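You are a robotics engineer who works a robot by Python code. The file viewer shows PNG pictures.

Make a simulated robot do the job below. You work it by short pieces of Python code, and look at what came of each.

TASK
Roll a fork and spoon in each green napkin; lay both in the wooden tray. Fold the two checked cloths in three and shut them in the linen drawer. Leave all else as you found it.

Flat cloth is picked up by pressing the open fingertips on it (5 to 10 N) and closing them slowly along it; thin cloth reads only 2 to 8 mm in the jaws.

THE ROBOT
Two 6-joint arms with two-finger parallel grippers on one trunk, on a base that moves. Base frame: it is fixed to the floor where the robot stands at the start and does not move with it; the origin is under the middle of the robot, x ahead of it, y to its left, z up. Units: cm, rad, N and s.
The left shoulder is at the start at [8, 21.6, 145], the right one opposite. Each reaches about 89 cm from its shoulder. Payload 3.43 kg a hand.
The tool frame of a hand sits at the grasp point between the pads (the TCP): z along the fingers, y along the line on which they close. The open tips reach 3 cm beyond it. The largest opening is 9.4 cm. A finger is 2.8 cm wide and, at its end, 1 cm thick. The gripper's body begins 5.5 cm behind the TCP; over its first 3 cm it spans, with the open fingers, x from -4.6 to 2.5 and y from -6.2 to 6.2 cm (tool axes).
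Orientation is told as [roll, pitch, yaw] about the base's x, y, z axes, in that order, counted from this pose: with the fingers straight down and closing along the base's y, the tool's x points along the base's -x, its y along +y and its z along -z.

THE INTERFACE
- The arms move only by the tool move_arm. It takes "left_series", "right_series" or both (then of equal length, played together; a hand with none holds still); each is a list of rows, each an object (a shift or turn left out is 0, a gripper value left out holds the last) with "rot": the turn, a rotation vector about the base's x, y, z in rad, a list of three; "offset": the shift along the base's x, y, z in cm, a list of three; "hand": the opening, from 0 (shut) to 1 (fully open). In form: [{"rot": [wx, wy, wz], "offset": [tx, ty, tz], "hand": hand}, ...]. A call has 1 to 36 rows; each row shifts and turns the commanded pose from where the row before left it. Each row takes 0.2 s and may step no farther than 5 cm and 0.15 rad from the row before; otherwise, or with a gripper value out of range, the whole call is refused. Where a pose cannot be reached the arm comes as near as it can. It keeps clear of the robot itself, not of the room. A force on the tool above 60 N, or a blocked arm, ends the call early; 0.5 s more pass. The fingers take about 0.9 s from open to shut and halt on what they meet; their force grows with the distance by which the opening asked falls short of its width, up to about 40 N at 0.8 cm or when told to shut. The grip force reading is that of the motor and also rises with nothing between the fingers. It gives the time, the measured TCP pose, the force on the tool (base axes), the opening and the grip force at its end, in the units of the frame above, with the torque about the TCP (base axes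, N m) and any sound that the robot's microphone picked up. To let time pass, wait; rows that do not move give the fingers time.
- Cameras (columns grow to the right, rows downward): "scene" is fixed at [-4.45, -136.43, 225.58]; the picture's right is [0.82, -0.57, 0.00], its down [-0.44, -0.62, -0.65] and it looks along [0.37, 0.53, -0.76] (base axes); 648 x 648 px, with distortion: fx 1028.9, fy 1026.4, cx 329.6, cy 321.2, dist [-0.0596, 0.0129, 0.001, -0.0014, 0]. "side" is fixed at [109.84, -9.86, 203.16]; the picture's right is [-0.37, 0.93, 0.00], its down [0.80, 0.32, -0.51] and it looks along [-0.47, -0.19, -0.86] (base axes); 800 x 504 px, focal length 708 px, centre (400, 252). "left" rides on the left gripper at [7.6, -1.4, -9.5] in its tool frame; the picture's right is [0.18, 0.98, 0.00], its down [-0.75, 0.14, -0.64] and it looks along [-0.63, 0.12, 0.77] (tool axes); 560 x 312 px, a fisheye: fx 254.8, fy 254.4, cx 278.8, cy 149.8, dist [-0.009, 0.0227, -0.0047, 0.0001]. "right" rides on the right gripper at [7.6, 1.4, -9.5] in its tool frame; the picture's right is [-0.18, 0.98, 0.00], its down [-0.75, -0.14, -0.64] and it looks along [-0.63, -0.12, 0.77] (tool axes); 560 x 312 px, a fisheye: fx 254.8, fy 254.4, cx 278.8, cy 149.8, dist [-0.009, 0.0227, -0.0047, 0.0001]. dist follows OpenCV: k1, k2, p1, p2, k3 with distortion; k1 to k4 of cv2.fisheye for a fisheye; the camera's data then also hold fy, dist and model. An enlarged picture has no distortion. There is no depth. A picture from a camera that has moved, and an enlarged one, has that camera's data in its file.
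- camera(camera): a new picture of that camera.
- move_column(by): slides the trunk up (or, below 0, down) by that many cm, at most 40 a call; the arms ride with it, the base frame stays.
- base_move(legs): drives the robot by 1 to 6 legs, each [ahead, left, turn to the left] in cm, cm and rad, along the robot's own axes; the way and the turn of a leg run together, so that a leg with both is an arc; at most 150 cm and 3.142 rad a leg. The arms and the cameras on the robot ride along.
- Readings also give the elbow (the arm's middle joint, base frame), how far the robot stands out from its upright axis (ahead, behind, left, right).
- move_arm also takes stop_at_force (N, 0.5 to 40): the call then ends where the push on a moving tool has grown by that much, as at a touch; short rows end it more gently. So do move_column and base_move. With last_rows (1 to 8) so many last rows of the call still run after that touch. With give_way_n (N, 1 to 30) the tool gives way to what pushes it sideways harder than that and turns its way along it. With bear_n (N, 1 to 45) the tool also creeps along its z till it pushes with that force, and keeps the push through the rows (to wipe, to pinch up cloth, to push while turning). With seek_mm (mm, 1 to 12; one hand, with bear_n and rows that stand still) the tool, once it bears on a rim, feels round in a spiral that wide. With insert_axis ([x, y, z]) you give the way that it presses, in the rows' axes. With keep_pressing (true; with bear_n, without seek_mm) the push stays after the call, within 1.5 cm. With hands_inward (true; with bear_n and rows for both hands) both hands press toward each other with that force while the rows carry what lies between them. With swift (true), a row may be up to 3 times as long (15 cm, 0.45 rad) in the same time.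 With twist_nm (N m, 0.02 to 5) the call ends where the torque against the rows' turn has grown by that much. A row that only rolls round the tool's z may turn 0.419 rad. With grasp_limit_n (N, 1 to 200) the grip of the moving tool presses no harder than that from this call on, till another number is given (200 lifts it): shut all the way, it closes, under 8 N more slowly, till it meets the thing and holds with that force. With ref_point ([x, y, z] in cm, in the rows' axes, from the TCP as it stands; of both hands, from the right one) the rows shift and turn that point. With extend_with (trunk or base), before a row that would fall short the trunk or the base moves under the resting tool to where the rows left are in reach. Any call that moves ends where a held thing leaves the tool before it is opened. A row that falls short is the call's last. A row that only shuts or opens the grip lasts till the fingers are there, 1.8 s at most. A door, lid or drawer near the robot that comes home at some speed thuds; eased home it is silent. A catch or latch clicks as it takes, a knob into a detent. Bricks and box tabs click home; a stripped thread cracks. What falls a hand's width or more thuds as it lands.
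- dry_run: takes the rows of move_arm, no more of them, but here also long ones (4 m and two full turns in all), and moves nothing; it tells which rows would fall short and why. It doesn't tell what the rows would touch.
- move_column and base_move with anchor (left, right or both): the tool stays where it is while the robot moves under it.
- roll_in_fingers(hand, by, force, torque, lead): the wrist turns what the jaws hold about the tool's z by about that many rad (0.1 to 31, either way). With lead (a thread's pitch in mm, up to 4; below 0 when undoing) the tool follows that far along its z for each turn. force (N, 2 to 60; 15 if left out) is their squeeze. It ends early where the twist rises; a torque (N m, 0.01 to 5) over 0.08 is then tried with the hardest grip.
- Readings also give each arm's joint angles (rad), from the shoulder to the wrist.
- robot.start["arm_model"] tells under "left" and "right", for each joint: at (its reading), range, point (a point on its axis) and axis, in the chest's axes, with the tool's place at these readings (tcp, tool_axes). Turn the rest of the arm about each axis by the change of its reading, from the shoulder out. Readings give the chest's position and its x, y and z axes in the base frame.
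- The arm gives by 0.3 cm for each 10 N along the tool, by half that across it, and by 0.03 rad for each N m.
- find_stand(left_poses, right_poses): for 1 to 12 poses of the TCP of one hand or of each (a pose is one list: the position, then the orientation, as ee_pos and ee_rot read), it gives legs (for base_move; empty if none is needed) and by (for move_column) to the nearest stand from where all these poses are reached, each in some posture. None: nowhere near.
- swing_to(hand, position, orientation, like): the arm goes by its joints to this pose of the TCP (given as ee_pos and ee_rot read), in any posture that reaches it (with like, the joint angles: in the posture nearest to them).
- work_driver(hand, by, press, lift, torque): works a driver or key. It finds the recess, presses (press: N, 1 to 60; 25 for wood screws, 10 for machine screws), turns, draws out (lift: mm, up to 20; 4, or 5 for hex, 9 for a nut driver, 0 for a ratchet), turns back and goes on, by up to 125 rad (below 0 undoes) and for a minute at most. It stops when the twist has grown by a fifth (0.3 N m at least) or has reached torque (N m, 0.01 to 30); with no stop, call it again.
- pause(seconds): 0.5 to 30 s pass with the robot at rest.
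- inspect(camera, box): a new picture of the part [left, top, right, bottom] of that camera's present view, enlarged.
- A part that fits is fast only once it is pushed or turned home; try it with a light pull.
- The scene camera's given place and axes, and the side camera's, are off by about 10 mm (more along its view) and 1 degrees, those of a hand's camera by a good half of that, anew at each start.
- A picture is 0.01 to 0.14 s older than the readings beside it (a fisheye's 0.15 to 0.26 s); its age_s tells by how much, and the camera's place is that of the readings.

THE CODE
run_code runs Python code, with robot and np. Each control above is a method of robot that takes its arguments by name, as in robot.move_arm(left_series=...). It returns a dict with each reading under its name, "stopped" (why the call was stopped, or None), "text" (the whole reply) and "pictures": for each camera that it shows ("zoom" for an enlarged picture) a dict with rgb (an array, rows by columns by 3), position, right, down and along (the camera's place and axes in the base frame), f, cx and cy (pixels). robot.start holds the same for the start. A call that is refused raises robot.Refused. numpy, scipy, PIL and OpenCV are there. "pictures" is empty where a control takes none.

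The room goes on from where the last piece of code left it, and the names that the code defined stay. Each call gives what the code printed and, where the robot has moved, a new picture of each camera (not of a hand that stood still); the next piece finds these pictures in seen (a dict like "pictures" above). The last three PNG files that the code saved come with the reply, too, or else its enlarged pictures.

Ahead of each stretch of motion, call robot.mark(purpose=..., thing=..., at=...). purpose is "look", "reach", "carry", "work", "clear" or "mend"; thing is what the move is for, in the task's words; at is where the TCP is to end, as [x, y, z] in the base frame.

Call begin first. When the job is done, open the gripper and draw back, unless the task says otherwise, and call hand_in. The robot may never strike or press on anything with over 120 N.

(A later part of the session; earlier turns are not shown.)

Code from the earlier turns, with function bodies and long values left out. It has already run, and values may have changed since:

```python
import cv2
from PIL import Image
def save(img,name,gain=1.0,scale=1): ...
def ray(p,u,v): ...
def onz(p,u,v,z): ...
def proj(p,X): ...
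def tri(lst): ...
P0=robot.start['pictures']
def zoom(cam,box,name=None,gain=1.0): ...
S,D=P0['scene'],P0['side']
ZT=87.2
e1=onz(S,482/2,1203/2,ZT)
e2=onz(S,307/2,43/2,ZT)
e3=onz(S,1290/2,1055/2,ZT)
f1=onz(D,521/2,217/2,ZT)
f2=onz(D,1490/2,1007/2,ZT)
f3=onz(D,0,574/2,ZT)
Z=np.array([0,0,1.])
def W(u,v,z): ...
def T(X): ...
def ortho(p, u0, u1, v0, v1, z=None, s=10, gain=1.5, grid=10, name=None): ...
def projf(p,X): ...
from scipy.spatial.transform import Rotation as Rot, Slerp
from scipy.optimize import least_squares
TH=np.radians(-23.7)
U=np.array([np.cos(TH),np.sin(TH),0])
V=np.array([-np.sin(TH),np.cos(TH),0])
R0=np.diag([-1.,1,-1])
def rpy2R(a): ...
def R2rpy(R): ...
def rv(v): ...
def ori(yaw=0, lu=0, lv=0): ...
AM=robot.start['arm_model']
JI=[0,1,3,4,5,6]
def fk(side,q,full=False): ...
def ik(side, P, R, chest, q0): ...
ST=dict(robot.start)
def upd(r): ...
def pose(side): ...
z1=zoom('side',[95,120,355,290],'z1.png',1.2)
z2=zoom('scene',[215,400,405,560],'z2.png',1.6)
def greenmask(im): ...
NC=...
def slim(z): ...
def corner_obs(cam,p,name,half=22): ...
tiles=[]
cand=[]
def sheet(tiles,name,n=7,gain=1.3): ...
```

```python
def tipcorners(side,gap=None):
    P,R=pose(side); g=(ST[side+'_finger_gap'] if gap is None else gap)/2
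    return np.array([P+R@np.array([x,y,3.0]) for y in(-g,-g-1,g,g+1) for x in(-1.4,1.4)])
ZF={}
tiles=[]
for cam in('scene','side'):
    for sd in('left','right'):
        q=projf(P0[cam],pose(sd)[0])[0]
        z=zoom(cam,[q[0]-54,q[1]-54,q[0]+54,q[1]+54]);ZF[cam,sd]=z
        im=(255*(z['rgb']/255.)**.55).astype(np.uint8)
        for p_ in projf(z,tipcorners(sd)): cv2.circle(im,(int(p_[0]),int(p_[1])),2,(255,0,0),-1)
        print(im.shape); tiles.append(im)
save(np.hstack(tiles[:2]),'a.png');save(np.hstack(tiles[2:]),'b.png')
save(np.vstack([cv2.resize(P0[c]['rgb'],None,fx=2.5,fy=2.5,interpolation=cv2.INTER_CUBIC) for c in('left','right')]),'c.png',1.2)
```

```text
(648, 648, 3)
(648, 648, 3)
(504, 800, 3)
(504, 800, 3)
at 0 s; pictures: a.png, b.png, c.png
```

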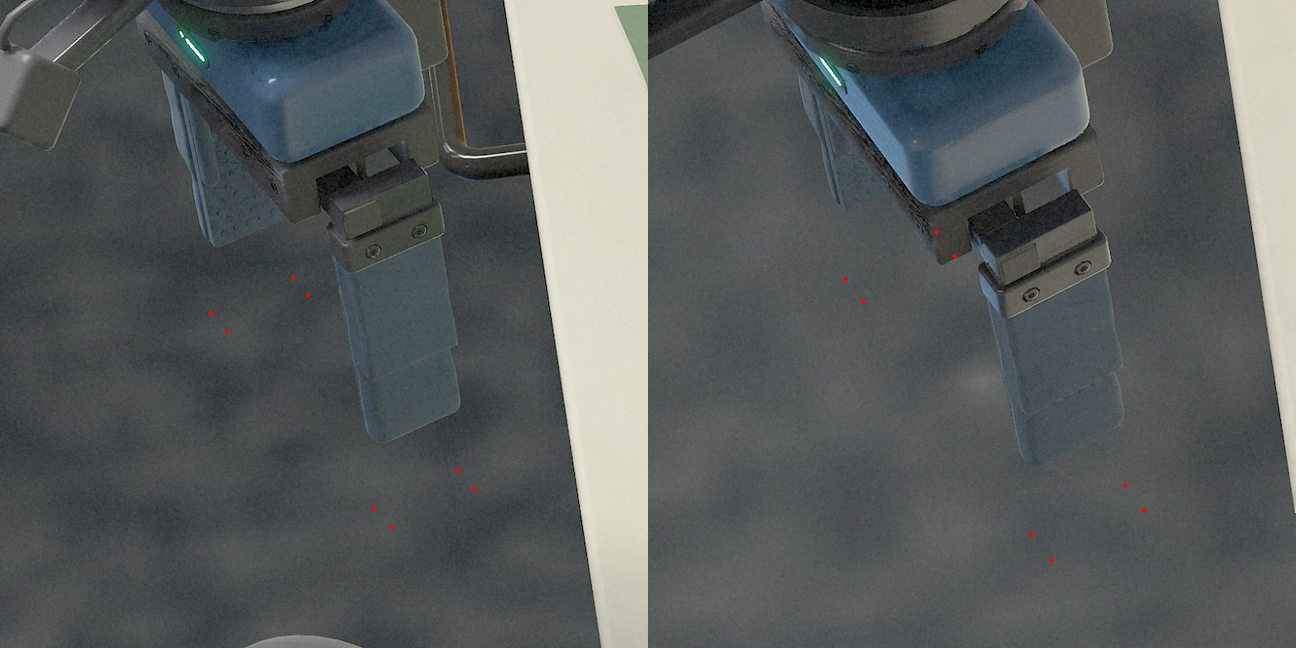

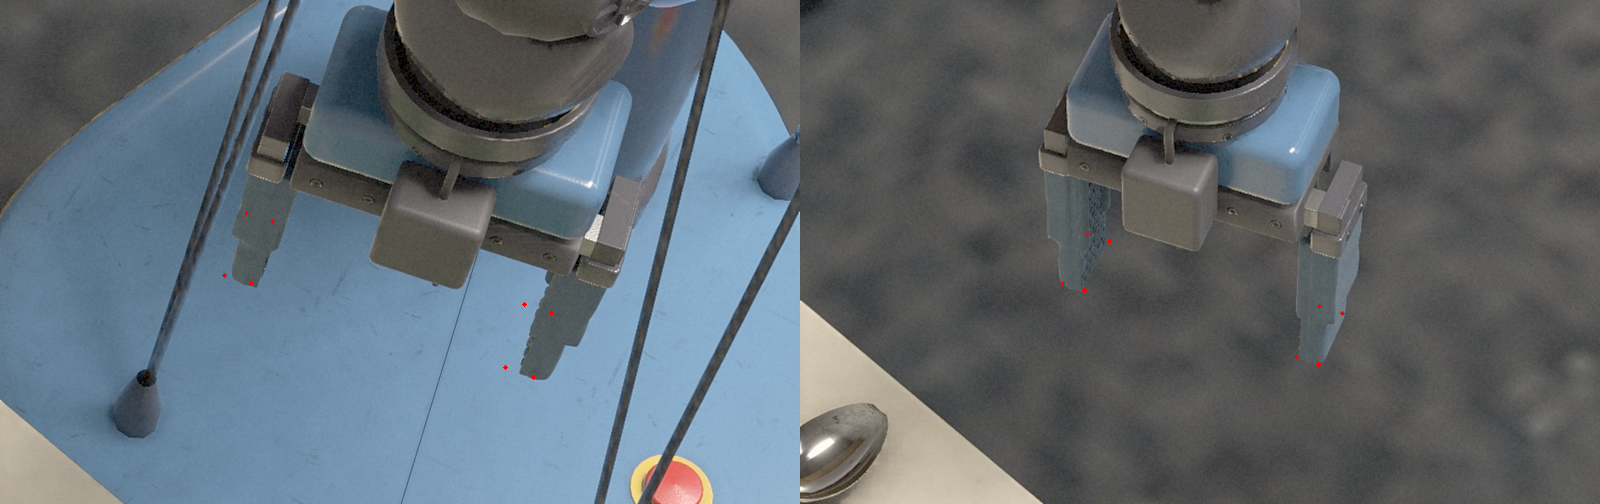

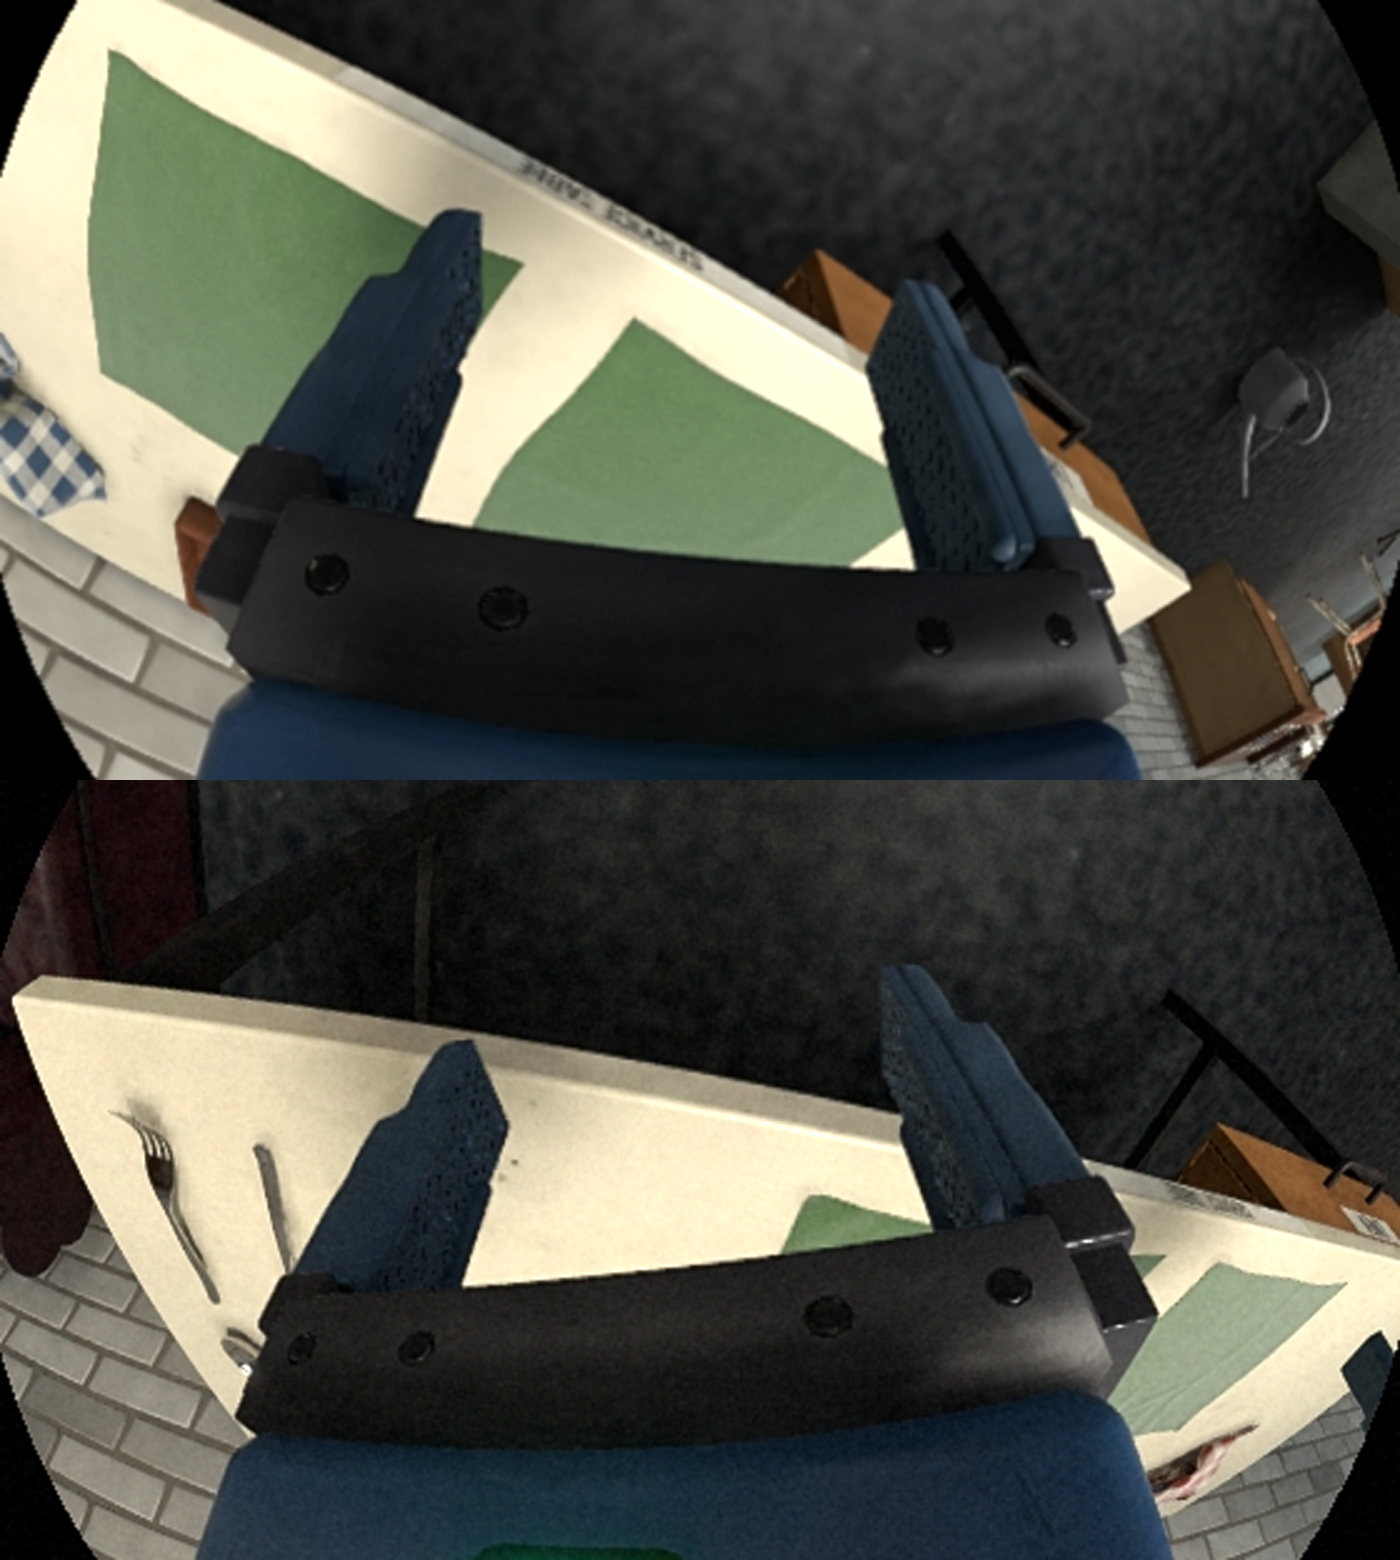

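```python
KN=[] # known: (cam, camdict, X, u, v, sigma_px)
def tp(side,x,y,z=3.0):
    P,R=pose(side); return P+R@np.array([x,y,z])
for cam,sd,off,l in [('scene','left',0,[(1.4,-5.7,378,444),(-1.4,-5.7,461,407),(1.4,4.7,217,248)]),('scene','right',648,[(1.4,-5.7,1033,468),(-1.4,-5.7,1126,420)]),
    ('side','left',0,[(-1.4,-4.7,257,288),(-1.4,-5.7,231,279),(-1.4,4.7,520,376),(-1.4,5.7,547,382)]),('side','right',800,[(-1.4,-4.7,1085,291),(-1.4,-5.7,1060,284),(-1.4,4.7,1299,361),(-1.4,5.7,1321,367)])]:
    for x,y,u,v in l: KN.append((cam,slim(ZF[cam,sd]),tp(sd,x,y),u-off,v,0.12))
for cam,off,l in [('left',0,[(1.4,-4.7,480,211),(-1.4,-4.7,481,315),(1.4,4.7,905,282),(-1.4,4.7,866,368)]),('right',780,[(1.4,-4.7,470,1040),(-1.4,-4.7,509,1126),(1.4,4.7,880,968),(-1.4,4.7,884,1075)])]:
    for x,y,u,v in l: KN.append((cam,slim(P0[cam]),tp(cam,x,y),(u+.5)/2.5-.5,(v-off+.5)/2.5-.5,0.15))
OBS=[c+(0.15,) for c in cand if c[0] in('scene','side')]
for cam,off,l in [('left',0,[('n1a',109,49),('n1b',101,371),('n1d',524,264),('n2a',635,317),('tc2',1190,588)]),('right',780,[('tc1',13,997),('n1a',812,1194),('n1d',1165,1255),('n2a',1219,1262),('n2d',1347,1283)])]:
    for n,u,v in l: OBS.append((cam,slim(P0[cam]),n,(u+.5)/2.5-.5,(v-off+.5)/2.5-.5,0.25 if n!='tc2' else .6))
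OBS+=[('scene',slim(S),'tc1',240.7,601.2,.25),('scene',slim(S),'tc2',153.2,21.2,.3),('side',slim(D),'tc1',260.2,108.2,.25)]
CAL={c:np.zeros(6) for c in('scene','side','left','right')}
def corr(p,cam,c=None):
    c=CAL[cam] if c is None else c
    A=np.stack([p['right'],p['down'],p['along']],1).astype(float)
    B=A@rv(c[3:]); q=dict(p); q['position']=np.array(p['position'])+A@c[:3]
    q['right'],q['down'],q['along']=B.T; return q
FLAT={'n1b':.25,'n1c':.15,'n1d':.15,'n2b':.25,'n2c':.15,'n2d':.15,'tc1':0,'tc2':0}
def bundle(ztfix=None,verbose=True):
    global PT,ZTfit
    names=sorted({o[2] for o in OBS}); cams=list(CAL)
    def camray(p,u,v):
        o,d=ray(p,u,v); return np.stack([p['right'],p['down'],p['along']]).astype(float)@d
    ob=[(o[0],o[1],o[2],camray(o[1],o[3],o[4]),o[5]) for o in OBS]; kn=[(o[0],o[1],o[2],camray(o[1],o[3],o[4]),o[5]) for o in KN]
    X0=[]
    for n in names:
        o=[o for o in OBS if o[2]==n][0]; X0.append(onz(o[1],o[3],o[4],ZT))
    def res(x):
        C={c:x[6*i:6*i+6] for i,c in enumerate(cams)}; zt=x[24]; Pt=dict(zip(names,x[25:].reshape(-1,3))); r=[]
        for lst,isk in((ob,0),(kn,1)):
            for cam,p,n,d,sg in lst:
                q=corr(p,cam,C[cam]); X=n if isk else Pt[n]
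                dd=np.stack([q['right'],q['down'],q['along']],1)@d
                r.append(np.cross(X-q['position'],dd)/sg)
        for c in cams:
            k=1 if c in('scene','side') else .55
            r.append(C[c][:3]/(np.array([.7,.7,1.3])*k)); r.append(C[c][3:]/(np.radians(.7)*k))
        r.append(np.array([(Pt[n][2]-zt-h)/.12 for n,h in FLAT.items() if n in Pt]))
        if ztfix: r.append(np.array([(zt-ztfix)/.03]))
        return np.concatenate(r)
    s=least_squares(res,np.r_[np.concatenate([CAL[c] for c in cams]),ZT,np.ravel(X0)],loss='soft_l1')
    for i,c in enumerate(cams): CAL[c]=s.x[6*i:6*i+6]
    PT=dict(zip(names,s.x[25:].reshape(-1,3))); ZTfit=s.x[24]
    if verbose:
        print('zt',ZTfit,'rms',np.sqrt(np.mean(s.fun**2)))
        for c in cams: print(c,CAL[c][:3].round(2),np.degrees(CAL[c][3:]).round(2))
        for n in names: print(n,T(PT[n]).round(2))
        print(np.linalg.norm(s.fun[:3*(len(ob)+len(kn))].reshape(-1,3),axis=1).round(1))
bundle()
```

```text
zt 84.75307598086911 rms 0.31814292868478417
scene [ 0.38  0.36 -0.77] [-0.65  0.05 -0.26]
side [ 0.02 -0.05  1.46] [ 0.08 -0.03  0.12]
left [ 0.15 -0.29  0.49] [-0.18  0.28  0.15]
right [0.5  0.21 0.03] [-0.04 -0.07 -0.18]
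n1a [ 54.43 -15.72  85.16]
n1b [ 80.62 -16.46  84.99]
n1c [80.97  9.5  84.92]
n1d [54.71 10.14 84.91]
n2a [54.34 16.2  85.14]
n2b [80.58 15.54 85.  ]
n2c [80.97 41.75 84.9 ]
n2d [54.64 42.22 84.9 ]
tc1 [ 51.13 -61.98  84.75]
tc2 [50.88 87.31 84.75]
[0.1 0.2 0.2 0.2 0.1 0.1 0.  0.3 0.  0.1 0.2 0.1 0.2 0.1 0.3 0.3 0.2 0.2
 0.3 0.9 0.7 0.4 0.3 0.1 0.2 0.1 0.2 0.7 0.2 0.3 0.4 0.5 0.3 1.  0.8 1.
 0.5 0.3 0.7 1.  0.5 0.3 0.2 0.8 0.6 0.6 0.9 0.2 0.4]
at 0 s; pictures: none, as the robot has not moved
```

```python
ZT=84.85
_zoom_raw=zoom
def cz(cam,box,name=None,gain=1.0):
    z=_zoom_raw(cam,box,name,gain); return corr(z,cam)
def cp(cam):
    r=robot.camera(camera=cam); return corr(r['pictures'][cam],cam)
a=corr(z1,'side');b=corr(z2,'scene')
for n,(pa,pb) in {'spoon1 end':((528,370),(437,120)),'spoon1 neck':((664,248),(186,141)),'spoon1 tip':((737,191),(49,161)),
 'forkA end':((600,160),(174,337)),'forkA neck':((466,245),(405,293)),'forkA tip':((359,306),(586,258)),
 'forkB end':((309,226),(596,455)),'forkB neck':((442,135),(350,471)),'forkB tip':((537,63),(163,484))}.items():
    X,e=tri([(a,*pa),(b,*pb)]); print(n,T(X).round(2),e)
for n,pa,h in[('spoon2 end',(58,455),.3),('neck',(193,316),1.7),('tip',(266,248),1.3)]: print(n,T(onz(a,*pa,ZT+h)).round(2))
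Sc,Dc=corr(S,'scene'),corr(D,'side')
print('tray',T(tri([(Sc,417.2,274.2),(Dc,275.7,400.2)])[0]),T(tri([(Sc,520.7,260.2),(Dc,179.7,485.7)])[0]))
for p_ in[(749,299),(935,277),(1043,521),(833,549)]: print(T(onz(Sc,p_[0]/2,p_[1]/2,88.1)).round(1))
Lc,Rc_=corr(P0['left'],'left'),corr(P0['right'],'right')
print('drawer corner low',T(tri([(Lc,819/2.5,250/2.5),(Rc_,1219/2.5,(1124-780)/2.5)])[0]))
print('handle',T(tri([(Lc,1020/2.5,370/2.5),(Sc,161,163.5)])[0]),T(tri([(Lc,1086/2.5,424/2.5),(Sc,157.5,127)])[0]))
ortho(Sc,40,130,-70,100,s=9,name='o1.png');
```

```text
spoon1 end [ 72.16 -33.71  84.98] [0.03, 0.03]
spoon1 neck [ 60.01 -33.72  86.56] [0.08, 0.08]
spoon1 tip [ 53.44 -33.68  86.66] [0.09, 0.09]
forkA end [ 57.78 -43.31  85.06] [0.02, 0.02]
forkA neck [ 68.86 -43.63  85.91] [0.22, 0.22]
forkA tip [ 77.25 -44.02  87.05] [0.14, 0.14]
forkB end [ 75.48 -53.02  85.12] [0.09, 0.09]
forkB neck [ 64.43 -52.14  85.89] [0.0, 0.0]
forkB tip [ 56.08 -51.71  86.85] [0.0, 0.0]
spoon2 end [ 97.37 -49.83  85.15]
neck [ 85.42 -51.45  86.55]
tip [ 78.76 -52.79  86.15]
tray [91.33199227 -7.35225982 88.55444068] [110.87865165  -7.37857566  88.41269293]
[91.3 28.2 88.1]
[110.9  28.   88.1]
[111.1  -7.2  88.1]
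[91.2 -7.  88.1]
drawer corner low [51.73487303 29.53332912 68.39832036]
handle [48.03991946 48.07717531 74.12552148] [48.40752771 63.47213778 71.85708426]
at 0 s; pictures: o1.png
```

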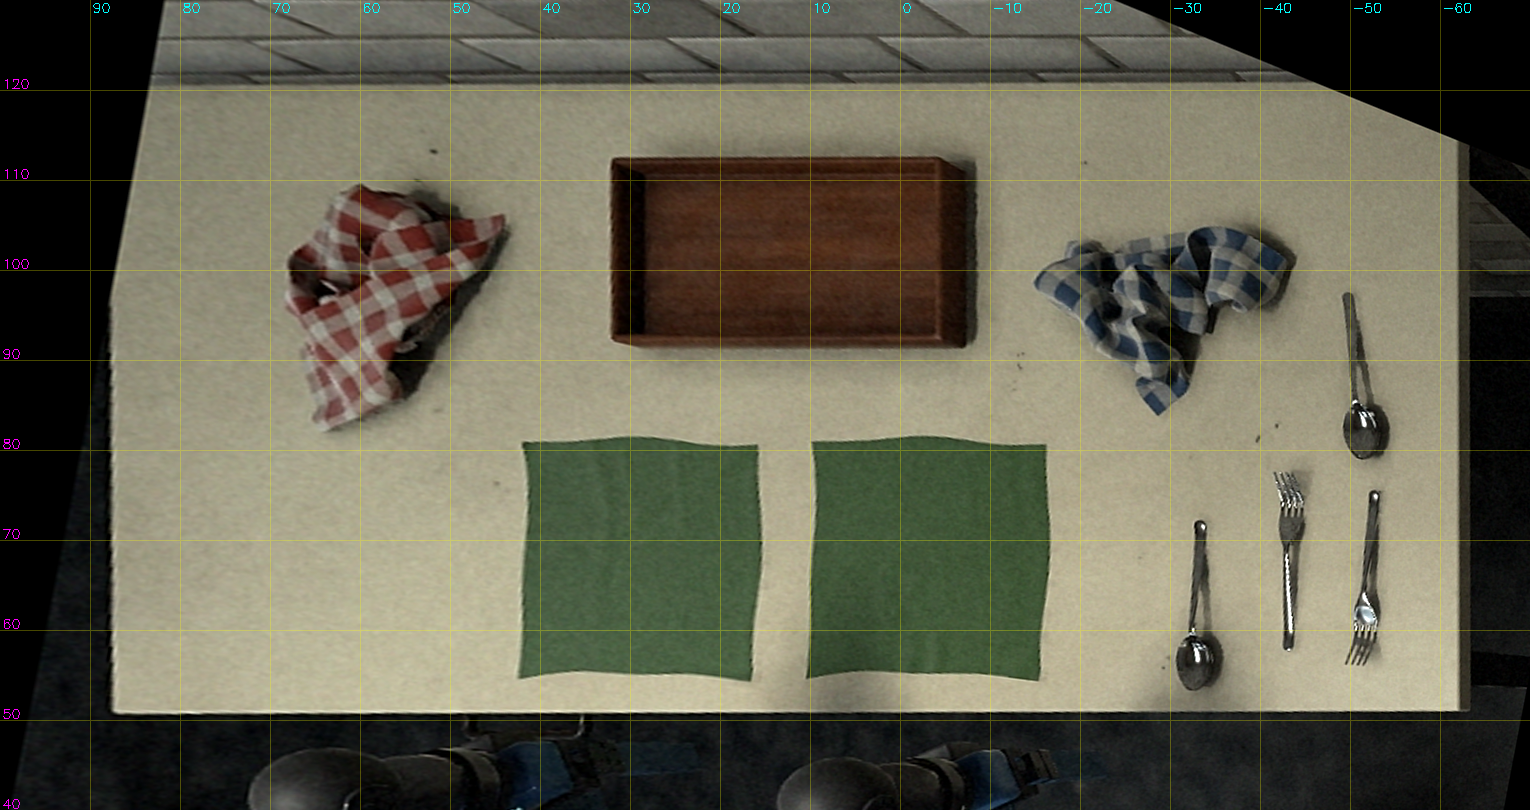

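```python
print('anchors',tri([(Sc,165/2,1018/2),(Dc,1012/2,582/2)]),tri([(Sc,119/2,820/2),(Dc,1192/2,695/2)]))
# front wire (left anchor) in the side picture runs to (1335,415)/2 ; right anchor to (1165,120)/2 ; in scene right anchor to (0,790)/2
def plane(p,a,b):
    o,d1=ray(p,*a);_,d2=ray(p,*b);n=np.cross(d1,d2);return n/np.linalg.norm(n)
n1=plane(Dc,(506,291),(1166/2,120/2));n2=plane(Sc,(82.5,509),(0,790/2));d=np.cross(n1,n2);d/=d[2];print('wire dir',d)
def chest_at(u,v,z): p=W(u,v,z); return (p[0],p[1],z,TH)
def chk(side,P,R,ch,q0=None):
    q0=np.array([0,.3,0,1.5,0,-1.7,0]) if q0 is None else q0
    best=None
    for j7 in(0,1.5,-1.5):
        q1=np.array(q0,float);q1[6]=j7;q,e=ik(side,P,R,ch,q1)
        if best is None or e<best[1]-1e-3: best=(q,e)
    q,e=best;_,_,pts=fk(side,q,True); el=rv(Z*ch[3])@pts[3]+np.array(ch[:3])
    return np.degrees(q[JI]).round(0),round(e,2),T(el).round(0)
for zc in(145,140):
  ch=chest_at(28,-6,zc);print(zc)
  for n,sd,P,R in[('spoon2','right',W(88,-51,88),ori(-9)),('forkB','right',W(66,-52,88),ori()),('place','right',W(64.5,-3,89),ori(90)),('hi','right',W(64.5,-3,98),ori(90)),
    ('near R','right',W(56,-10,88),ori(90)),('near L','left',W(56,4,88),ori(-90)),('flap R','right',W(67,-10,90),ori(90,-25)),('flap L','left',W(67,4,90),ori(-90,-25)),
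    ('far R','right',W(81,-10,88),ori(90)),('far L','left',W(81,4,88),ori(-90)),('end R','right',W(57,-10,89),ori(90,35)),('end L','left',W(57,4,89),ori(-90,35)),('tray','left',W(104,10,90),ori(-90,40))]:
    print(n,*chk(sd,P,R,ch))
```

```text
anchors (array([ 15.19958318, -16.07097153,  29.28815782]), [0.14, 0.14]) (array([22.46392732, 10.85944131, 29.03993249]), [0.12, 0.12])
wire dir [-0.14301053  0.02236127  1.        ]
145
spoon2 [ 24.  44.  28.   0. -72. -15.] 0.0 [ 61. -39. 122.]
forkB [ 39.   5.  90.   0. -95. -39.] 0.0 [ 41. -32. 109.]
place [-41.   3.  94.   0. -97. -49.] 0.0 [ 40. -24. 109.]
hi [ -41.    5.  108.    0. -113.  -49.] 0.0 [ 41. -23. 109.]
near R [-41. -14. 110.   0. -96. -49.] 0.0 [ 32. -31. 109.]
near L [-30. -20. 114.  -0. -95. -60.] 0.0 [ 28.  20. 110.]
flap R [ -24.   12.   81.   11. -115.  -63.] 0.39 [ 46. -23. 110.]
flap L [ -16.    8.   86.    8. -115.  -72.] 1.31 [ 44.  13. 110.]
far R [-21.  21.  68.   0. -89. -69.] 0.0 [ 51. -22. 113.]
far L [-14.  18.  73.  -0. -91. -76.] 0.0 [ 50.  12. 112.]
end R [-62. -25. 113. -32. -73. -22.] 0.0 [ 30. -38. 111.]
end L [-51. -33. 117. -30. -64. -30.] 0.0 [ 26.  28. 113.]
tray [ -6.  41.  29.  -7. -30. -79.] 0.0 [ 62.  13. 120.]
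140
spoon2 [ 24.  39.  48.   0. -87. -15.] 0.0 [ 59. -38. 114.]
forkB [  39.    5.   99.    0. -104.  -39.] 0.0 [ 41. -32. 104.]
place [ -41.    4.  103.    0. -106.  -49.] 0.0 [ 41. -24. 104.]
hi [ -41.    5.  116.    0. -115.  -49.] 2.31 [ 41. -23. 104.]
near R [ -41.  -14.  119.    0. -105.  -49.] 0.0 [ 32. -31. 104.]
near L [ -30.  -20.  123.   -0. -104.  -60.] 0.0 [ 29.  20. 105.]
flap R [ -24.    9.   91.   12. -115.  -61.] 3.81 [ 45. -24. 105.]
flap L [ -16.    5.   97.    9. -115.  -70.] 4.64 [ 42.  14. 104.]
far R [-21.  21.  78.   0. -98. -69.] 0.0 [ 51. -22. 107.]
far L [ -14.   18.   82.   -0. -100.  -76.] 0.0 [ 50.  12. 107.]
end R [-62. -25. 122. -31. -80. -27.] 0.0 [ 30. -38. 106.]
end L [-51. -34. 127. -28. -72. -35.] 0.0 [ 25.  29. 108.]
tray [ -6.  35.  49.  -5. -45. -82.] 0.0 [ 60.  13. 113.]
at 0 s; pictures: none, as the robot has not moved
```

```python
def leg_to(u,v,h=None):
    h=TH if h is None else h
    x,y,h0=ST['robot x, y, heading']; 
    ca=np.array(ST['chest axes']); h0=np.arctan2(ca[0][1],ca[0][0])
    d=(rv(-Z*h0)@(W(u,v,0)-np.array([x,y,0])))[:2]; t=h-h0
    if abs(t)>1e-4:
        A=np.array([[np.sin(t),-(1-np.cos(t))],[1-np.cos(t),np.sin(t)]])/t; d=np.linalg.solve(A,d)
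    return [float(d[0]),float(d[1]),float(t)]
def status(r=None):
    if r is not None and r.get('stopped'): print('STOPPED',r['stopped'])
    for s_ in('left','right'):
        P,R=pose(s_); print(s_,'uvz',T(P).round(2),'dir',T(R[:,2]).round(2),'y',T(R[:,1]).round(2),'F',T(ST[s_+'_force']).round(1),'gap',ST[s_+'_finger_gap'],'gF',ST[s_+'_finger_force'],'q',np.degrees(np.array(ST[s_+'_joint angles'])[JI]).round(0))
    print('t',ST['t'],'chest',T(ST['chest position']).round(1),'hd',ST['robot x, y, heading'][2])
    if r is not None:
        for l in r['text'].split('\n'):
            k=l.split(':')[0]
            if k not in robot.start and l.strip(): print('  |',l)
HAND={'left':1.0,'right':1.0}
def wp(u,v,z,R=None,h=None,sp=3.5,r=3.0): return dict(P=W(u,v,z),R=R,h=h,sp=sp,r=r)
def dense(side,wps,start=None):
    P,R=pose(side) if start is None else start[:2]; h=HAND[side] if start is None else start[2]
    Ps=[P];Rs=[R];Hs=[h]
    for w in wps:
        Ps.append(w['P']);Rs.append(Rs[-1] if w['R'] is None else w['R']);Hs.append(Hs[-1] if w['h'] is None else w['h'])
    Ps=np.array(Ps);n=len(wps);K=60
    t=np.arange(n*K+1)/K
    L=np.linalg.norm(np.diff(Ps,axis=0),axis=1)
    X=np.stack([np.interp(t,np.arange(n+1),Ps[:,i]) for i in range(3)],1)
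    for i in range(1,n):
        r=wps[i-1]['r']
        if r<=0 or L[i-1]<1e-3 or L[i]<1e-3: continue
        a=min(.5,r/L[i-1]);b=min(.5,r/L[i])
        A=Ps[i]+(Ps[i-1]-Ps[i])*a;B=Ps[i]+(Ps[i+1]-Ps[i])*b
        m=(t>=i-a)&(t<=i+b); s=np.where(t[m]<i,.5*(t[m]-i+a)/a,.5+.5*(t[m]-i)/b)[:,None]
        X[m]=(1-s)**2*A+2*s*(1-s)*Ps[i]+s*s*B
    sl=Slerp(np.arange(n+1),Rot.from_matrix(np.array(Rs)))
    sp=np.array([wps[min(int(x),n-1)]['sp'] for x in (t[1:]+t[:-1])/2])
    return t,X,sl,np.interp(t,np.arange(n+1),Hs),sp
def plan(left=None,right=None,wmax=.135,ease=True):
    Dn={s_:dense(s_,w) for s_,w in(('left',left),('right',right)) if w}
    cost=0
    for s_,(t,X,sl,H,sp) in Dn.items():
        Rr=sl(t); c=np.maximum(np.linalg.norm(np.diff(X,axis=0),axis=1)/sp,(Rr[1:]*Rr[:-1].inv()).magnitude()/wmax)
        c=np.maximum(c,np.abs(np.diff(H))/.25); cost=np.maximum(cost,c)
    C=np.r_[0,np.cumsum(cost+1e-9)]
    N=int(np.ceil(C[-1]+(1.0 if ease and C[-1]>2 else 0)-1e-6)); N=max(N,1)
    w=np.ones(N)
    if ease and C[-1]>2: w[0]=w[-1]=.5
    cs=np.r_[0,np.cumsum(w)]/w.sum()*C[-1]
    out={}
    for s_,(t,X,sl,H,sp) in Dn.items():
        tt=np.clip(np.interp(cs,C,t),0,t[-1]); Xs=np.stack([np.interp(tt,t,X[:,i]) for i in range(3)],1); Rr=sl(tt); Hs=np.interp(tt,t,H)
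        out[s_]=[dict(offset=(Xs[i+1]-Xs[i]).tolist(),rot=(Rr[i+1]*Rr[i].inv()).as_rotvec().tolist(),hand=float(np.clip(Hs[i+1],0,1))) for i in range(N)]
    return out
def run(rows,quiet=False,**kw):
    n=len(next(iter(rows.values()))); r=None
    k=int(np.ceil(n/36)); m=int(np.ceil(n/k))
    for i in range(0,n,m):
        r=upd(robot.move_arm(**{s_+'_series':v[i:i+m] for s_,v in rows.items()},**kw))
        for s_,v in rows.items():
            hs=[x['hand'] for x in v[i:i+m] if 'hand' in x]
            if hs: HAND[s_]=hs[-1]
        if r['stopped']: break
    if not quiet or r['stopped']: status(r)
    return r
def dry(rows):
    n=len(next(iter(rows.values())))
    r=robot.dry_run(**{s_+'_series':v[:36] for s_,v in rows.items()}); print(n,'rows:',r['text'][:700]); return r
def mark(p,th,at): robot.mark(purpose=p,thing=th,at=[round(float(x),1) for x in at])
def go(purpose,thing,left=None,right=None,quiet=False,wmax=.135,lead=None,**kw):
    w=(left if lead=='left' else right if lead=='right' else (right or left))
    mark(purpose,thing,w[-1]['P']); return run(plan(left,right,wmax),quiet=quiet,**kw)
lg=leg_to(27,-6);print(lg)
mark('reach','spoon',W(57,-45.5,96.7))
r=upd(robot.base_move(legs=[lg]));status(r)
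```

```text
[25.46328954474586, -11.438275519317768, -0.41364303272265607]
left uvz [ 72.53 -12.09 101.83] dir [ 0.  0. -1.] y [-0.  1.  0.] F [ 0.5 -0.4  0.3] gap 9.41 gF 0.0 q [ -36.   21.   94.    0. -115.   36.]
right uvz [ 56.87 -45.4   96.61] dir [ 0.  0. -1.] y [-0.  1.  0.] F [2.  0.2 0.8] gap 9.41 gF 0.0 q [  39.  -10.  122.    0. -112.  -39.]
t 3.2 chest [ 26.9  -6.  145. ] hd -0.412
at 3 s; pictures: scene, right, left, side
```

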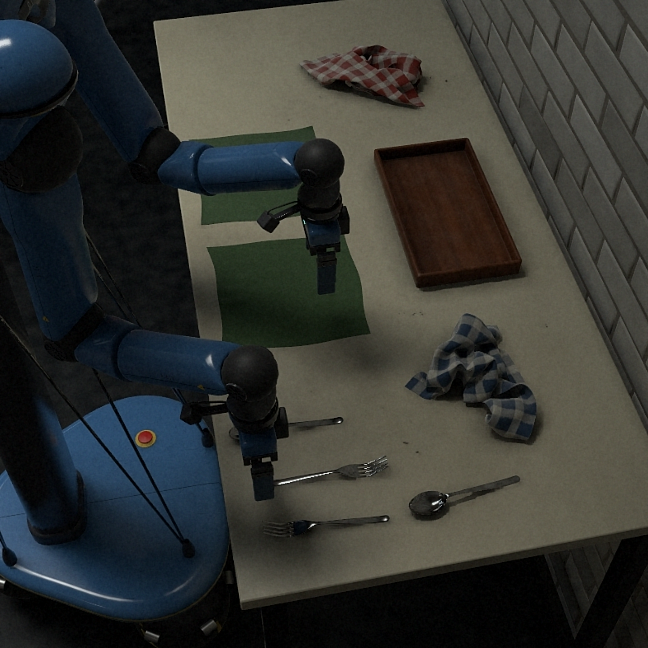

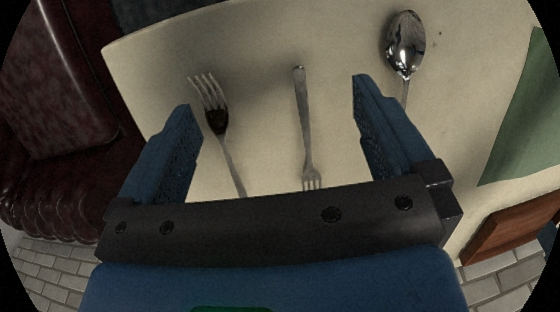

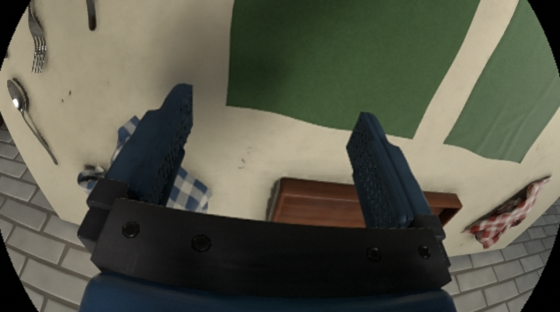

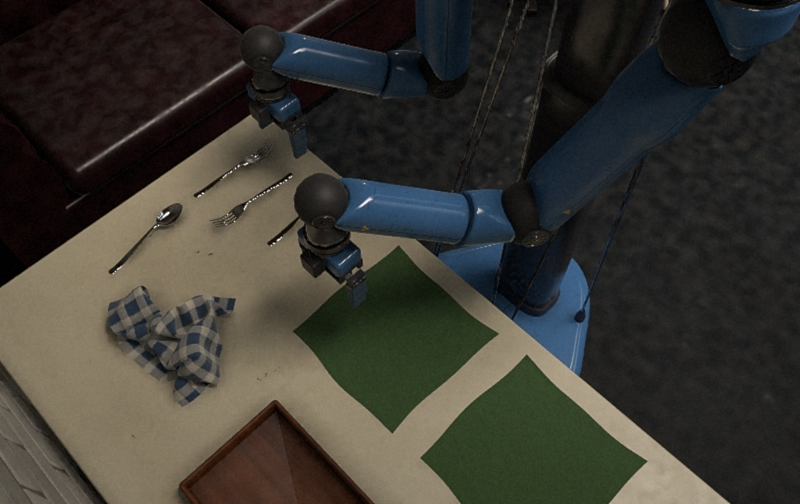

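```python
CUT={'s1e':W(72.16,-33.71,84.98),'s1n':W(60.01,-33.72,86.56),'s1t':W(53.44,-33.68,86.66),'fAe':W(57.78,-43.31,85.06),'fAn':W(68.86,-43.63,85.91),'fAt':W(77.25,-44.02,87.05),
'fBe':W(75.48,-53.02,85.12),'fBn':W(64.43,-52.14,85.89),'fBt':W(56.08,-51.71,86.85),'s2e':W(97.37,-49.83,85.15),'s2n':W(85.42,-51.45,86.55),'s2t':W(78.76,-52.6,86.6)}
def overlay(p,pts,scale=2.5,gain=1.3):
    im=cv2.resize(np.clip(p['rgb']*float(gain),0,255).astype(np.uint8),None,fx=scale,fy=scale,interpolation=cv2.INTER_CUBIC)
    for n,X in pts.items():
        q=(projf(p,X)[0]+.5)*scale-.5
        if np.all(np.abs(q)<5000):
            cv2.circle(im,(int(round(q[0])),int(round(q[1]))),3,(255,0,0),1);cv2.putText(im,n,(int(q[0])+5,int(q[1])-5),0,.45,(255,255,0),1)
    return im
H1={c:seen[c] for c in('left','right')}
save(np.vstack([overlay(corr(H1[c],c),{**PT,**CUT}) for c in('left','right')]),'c.png')
```

```text
at 3 s; pictures: c.png
```

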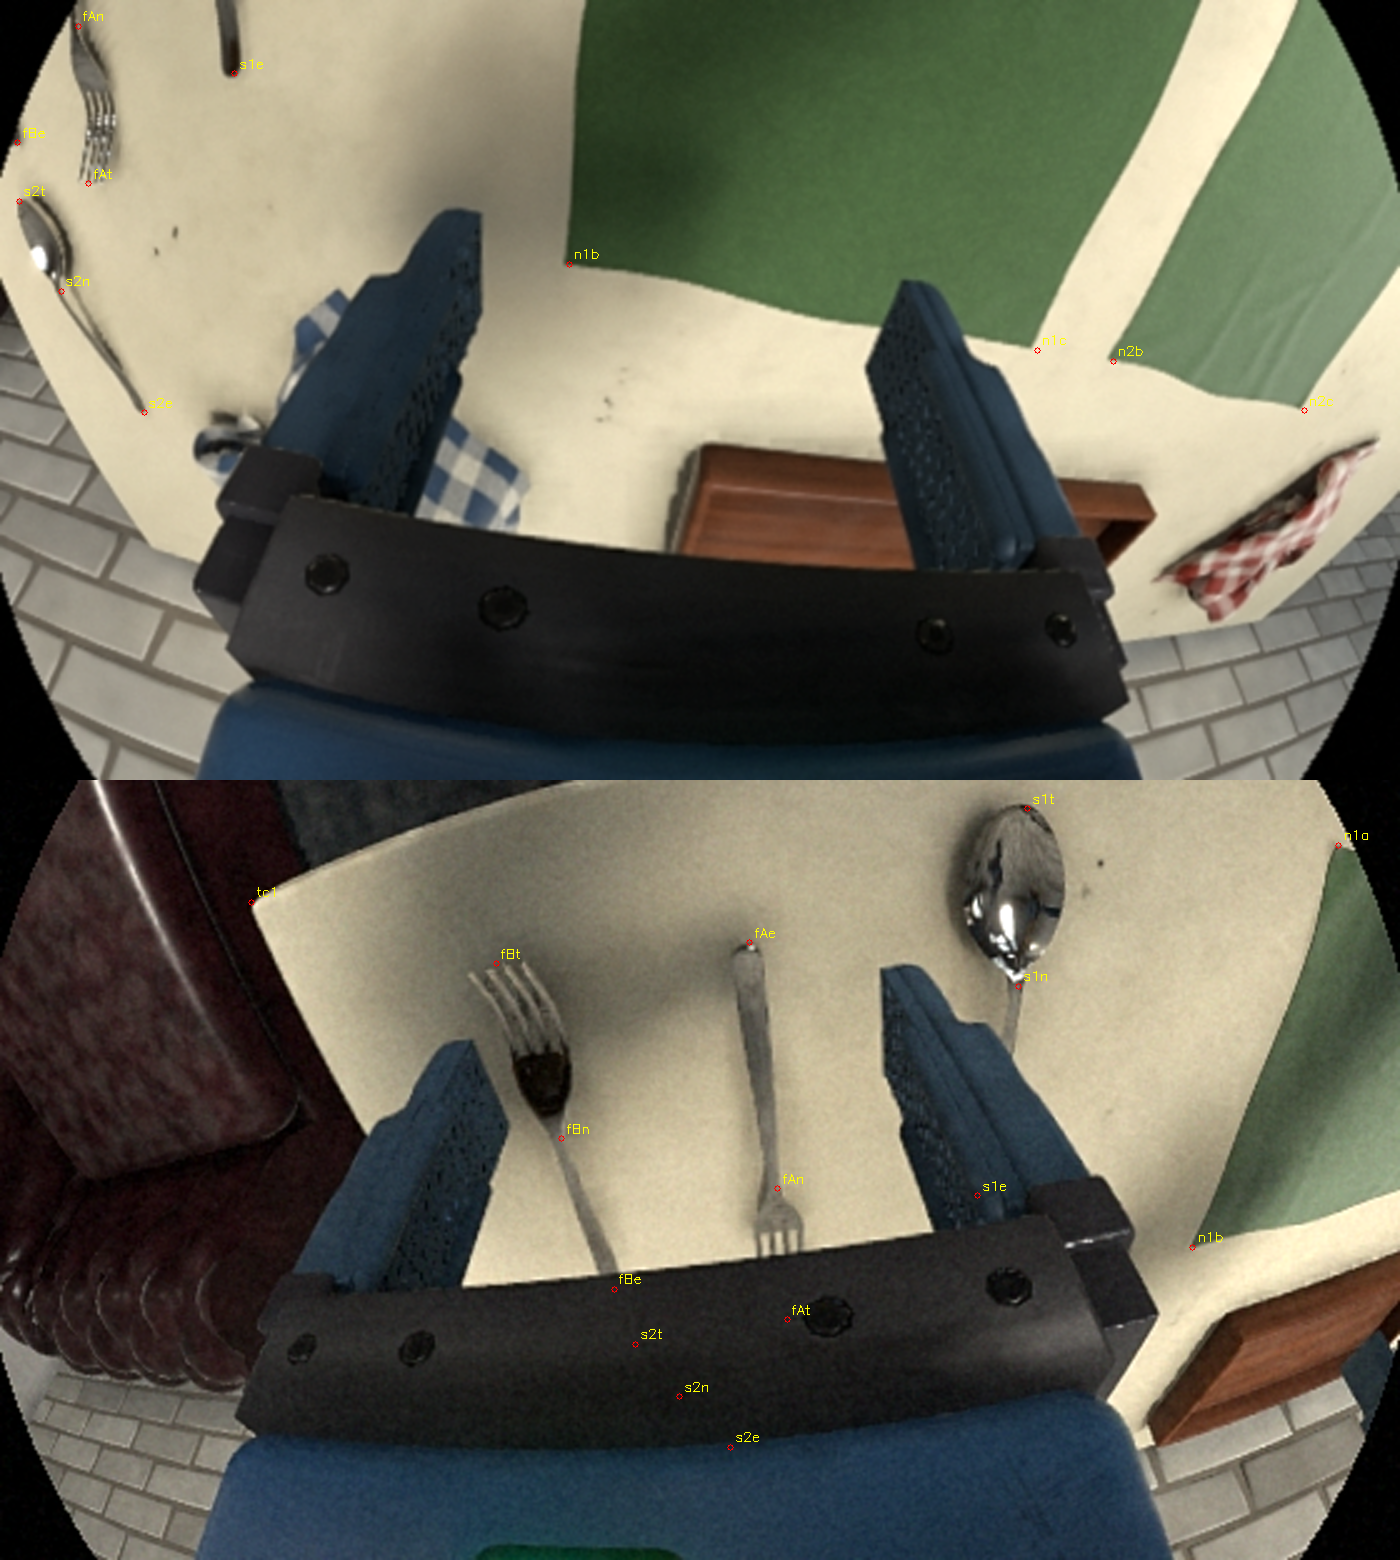

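```python
Rg=rv(Z*np.radians(8))@ori(0,6)
def tcp_for_tip(X,R): return X-R[:,2]*3.0
def wt(u,v,z,R,h=None,sp=3.5,r=3.0): return dict(P=tcp_for_tip(W(u,v,z),R),R=R,h=h,sp=sp,r=r)   # waypoint given by the fingertip middle
def tip(side): P,R=pose(side); return T(P+3*R[:,2])
rows=plan(left=[wp(64,12,100,ori(-55),.7),wp(60,20,97,ori(-90),.45)],right=[wt(84,-51,92,Rg,.4),wt(88,-51.15,86.3,Rg,.38,sp=2.5)])
dry(rows)
mark('reach','spoon',tcp_for_tip(W(88,-51.15,85.1),Rg))
r=run(rows);print(tip('right'))
```

```text
14 rows: left hand would fall short: row 2, 3, 4, 5, 6, 8 (row 2: joint 5 at its end (1 is at the shoulder); short by 3.1 cm and 0.122 rad; another posture of the arm reaches the last pose; with extend_with the robot looks for a place from which the rows are in reach)
left uvz [ 72.03 -10.55 101.6 ] dir [ 0.  0. -1.] y [0.06 1.   0.  ] F [ 0.8 -0.1  0.2] gap 8.9 gF 0.0 q [ -35.   19.   96.    0. -115.   32.]
right uvz [ 61.73 -46.33  96.31] dir [ 0.02  0.   -1.  ] y [-0.02  1.    0.  ] F [2.  1.5 1.1] gap 8.39 gF 0.0 q [  36.   -3.  115.    1. -111.  -37.]
t 4.6 chest [ 26.9  -5.9 145. ] hd -0.41
  | left hand out of reach, approached as far as the arm can: row 2 (row 2: joint 5 at its end (1 is at the shoulder); short by 3.1 cm and 0.122 rad)
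  | left joints allow a turn about the tool's z of: [3.491, -2.443]
  | right joints allow a turn about the tool's z of: [3.491, -2.269]
[ 61.78938959 -46.318625    93.31066747]
at 5 s; pictures: scene, right, left, side
```

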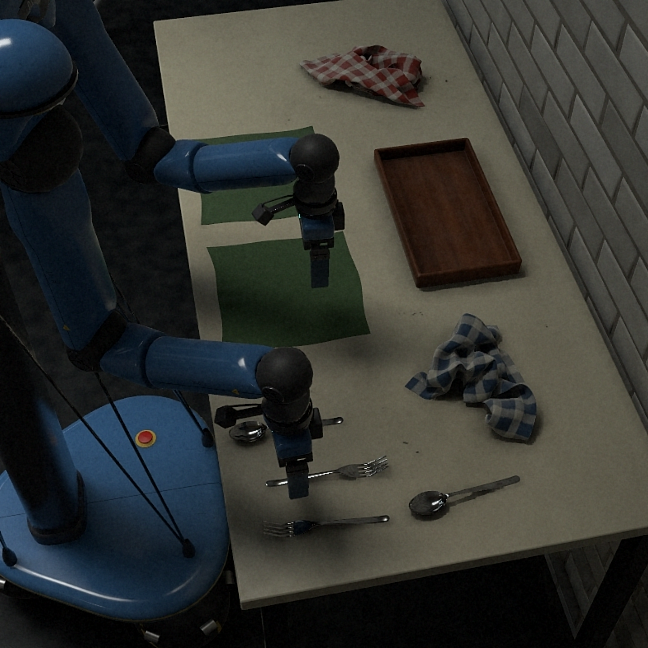

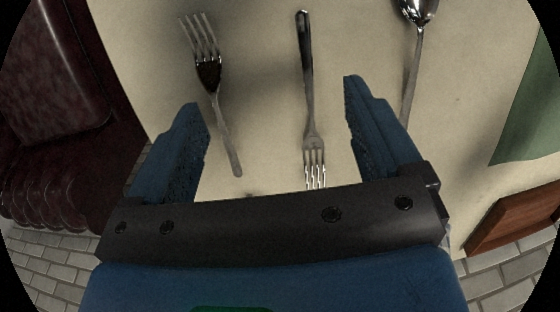

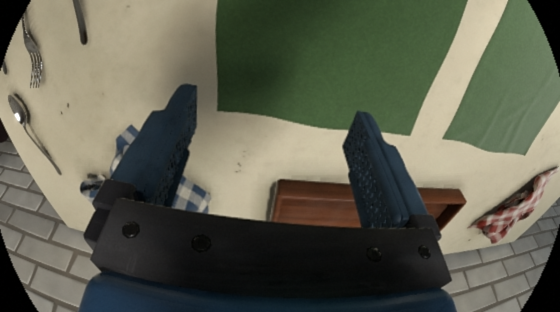

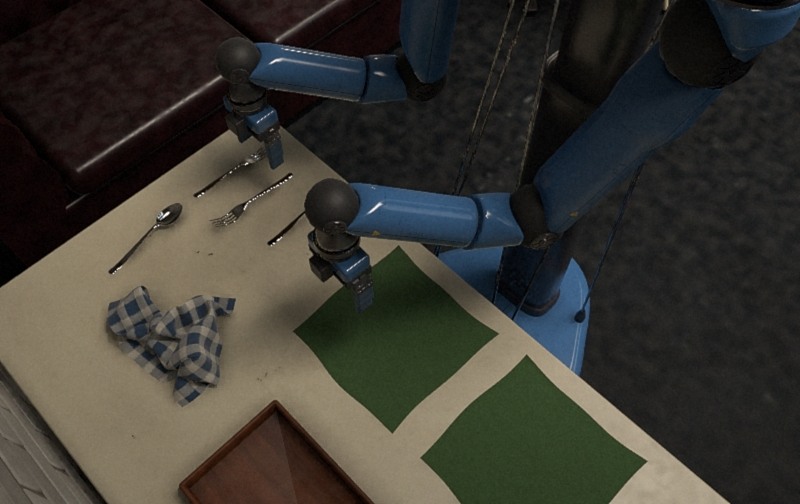

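```python
rows=plan(left=[wp(68,8,97,ori(-55),.7),wp(60,20,95,ori(-90),.45)],right=[wt(84,-51,91,Rg,.4),wt(88,-51.15,86.3,Rg,.38,sp=2.5)])
d=dry(rows);print({k:v for k,v in d.items() if k!='text'})
def okdry(rows):
    r=robot.dry_run(**{s_+'_series':v[:36] for s_,v in rows.items()})
    if 'short' in r['text'] and 'would fall short' in r['text']: raise RuntimeError(r['text'])
def go(purpose,thing,left=None,right=None,quiet=False,wmax=.135,lead=None,**kw):
    w=(left if lead=='left' else right if lead=='right' else (right or left))
    rows=plan(left,right,wmax); okdry(rows)
    mark(purpose,thing,w[-1]['P']); r=run(rows,quiet=quiet,**kw)
    if 'out of reach' in r['text']: 
        status(r); raise RuntimeError('short')
    return r
okdry(rows)
mark('reach','spoon',tcp_for_tip(W(88,-51.15,85.1),Rg))
r=run(rows);print(tip('right'))
```

```text
13 rows: every row is in reach
{'stopped': None, 'every row is in reach': '', 'pictures': {}}
left uvz [59.94 19.92 95.05] dir [-0.01 -0.   -1.  ] y [ 1. -0. -0.] F [ 0.5  1.6 -1.2] gap 4.21 gF 0.1 q [  10.  -15.  123.    0. -109. -100.]
right uvz [ 87.71 -51.24  89.32] dir [ 0.1   0.01 -0.99] y [-0.14  0.99 -0.  ] F [0.4 1.4 1.3] gap 3.7 gF 0.1 q [ 25.  39.  41.   3. -75. -34.]
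t 7.6 chest [ 26.8  -5.9 145. ] hd -0.412
  | left joints allow a turn about the tool's z of: [1.222, -4.712]
  | right joints allow a turn about the tool's z of: [3.491, -2.269]
[ 88.01221088 -51.20248385  86.33530193]
at 8 s; pictures: scene, right, left, side
```

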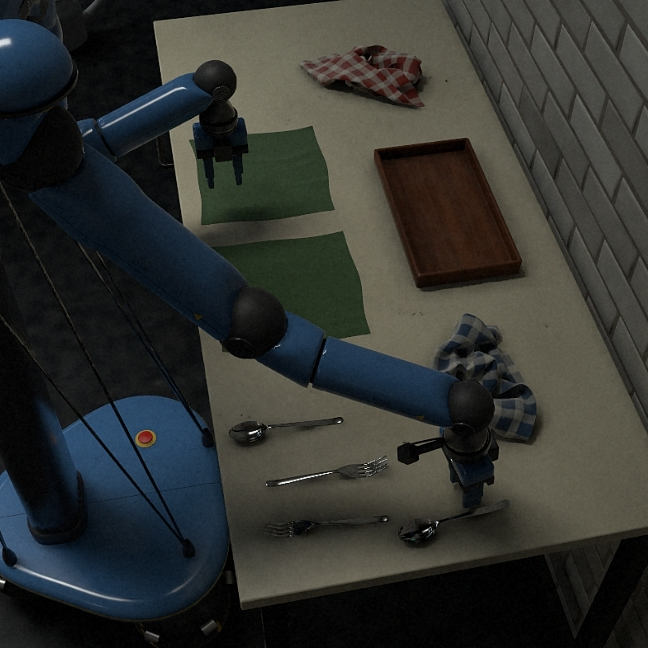

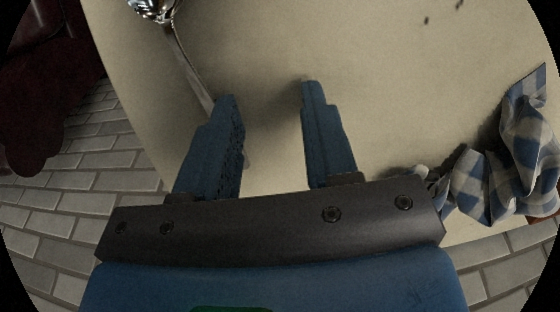

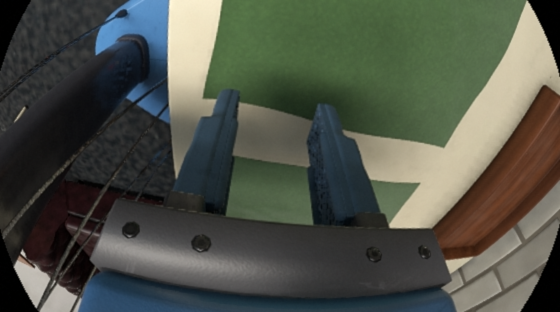

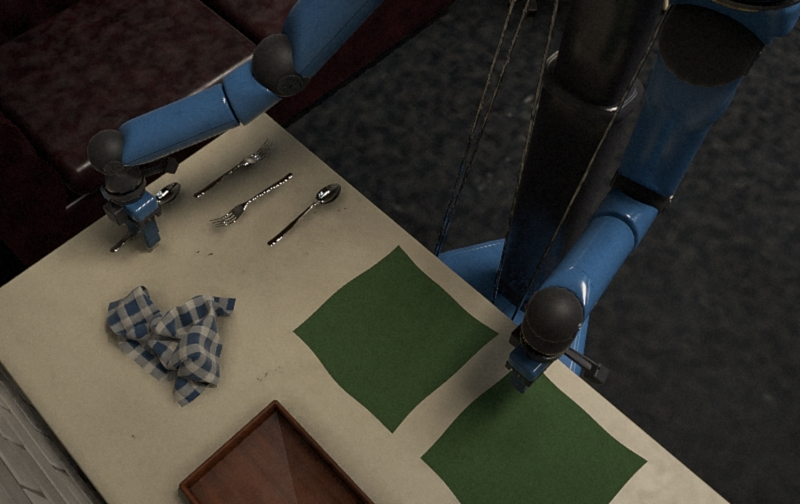

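```python
a=cz('side',[70,140,230,290],'z1.png',1.4)
b=cz('scene',[380,440,530,560],'z2.png',1.8)
h=corr(seen['right'],'right')
c=cz('right',[100,0,380,220],'z3.png',1.4)
print(r['text'])
```

```text
t: 7.6
left_ee_pos: [62.89, -5.85, 95.05]
left_ee_rot: [-0.005, -0.004, -1.986]
left_force: [1.1, 1.3, -1.2]
left_torque: [-0.15, 0.21, -0.02]
left_finger_gap: 4.21
left_finger_force: 0.1
left_joint angles: [0.168, -0.258, 0.0, 2.154, 0.003, -1.899, -1.74]
left_elbow: [32.6, 1.8, 109.0]
right_ee_pos: [59.72, -82.17, 89.32]
right_ee_rot: [-0.003, -0.101, -0.274]
right_force: [0.9, 1.1, 1.3]
right_torque: [-0.19, 0.26, -0.02]
right_finger_gap: 3.7
right_finger_force: 0.1
right_joint angles: [0.443, 0.679, 0.0, 0.712, 0.056, -1.306, -0.593]
right_elbow: [37.7, -58.4, 119.1]
left joints allow a turn about the tool's z of: [1.222, -4.712]
right joints allow a turn about the tool's z of: [3.491, -2.269]
trunk travel left (down, up): [-78.1, 5.9]
robot x, y, heading: [22.22, -15.95, -0.412]
stands out: [65.0, 38.0, 37.0, 51.0]
chest position: [22.22, -16.16, 144.95]
chest axes: [[0.916, -0.4012, -0.0003], [0.4012, 0.916, 0.0001], [0.0002, -0.0002, 1.0]]
at 8 s; pictures: z1.png, z2.png, z3.png
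```

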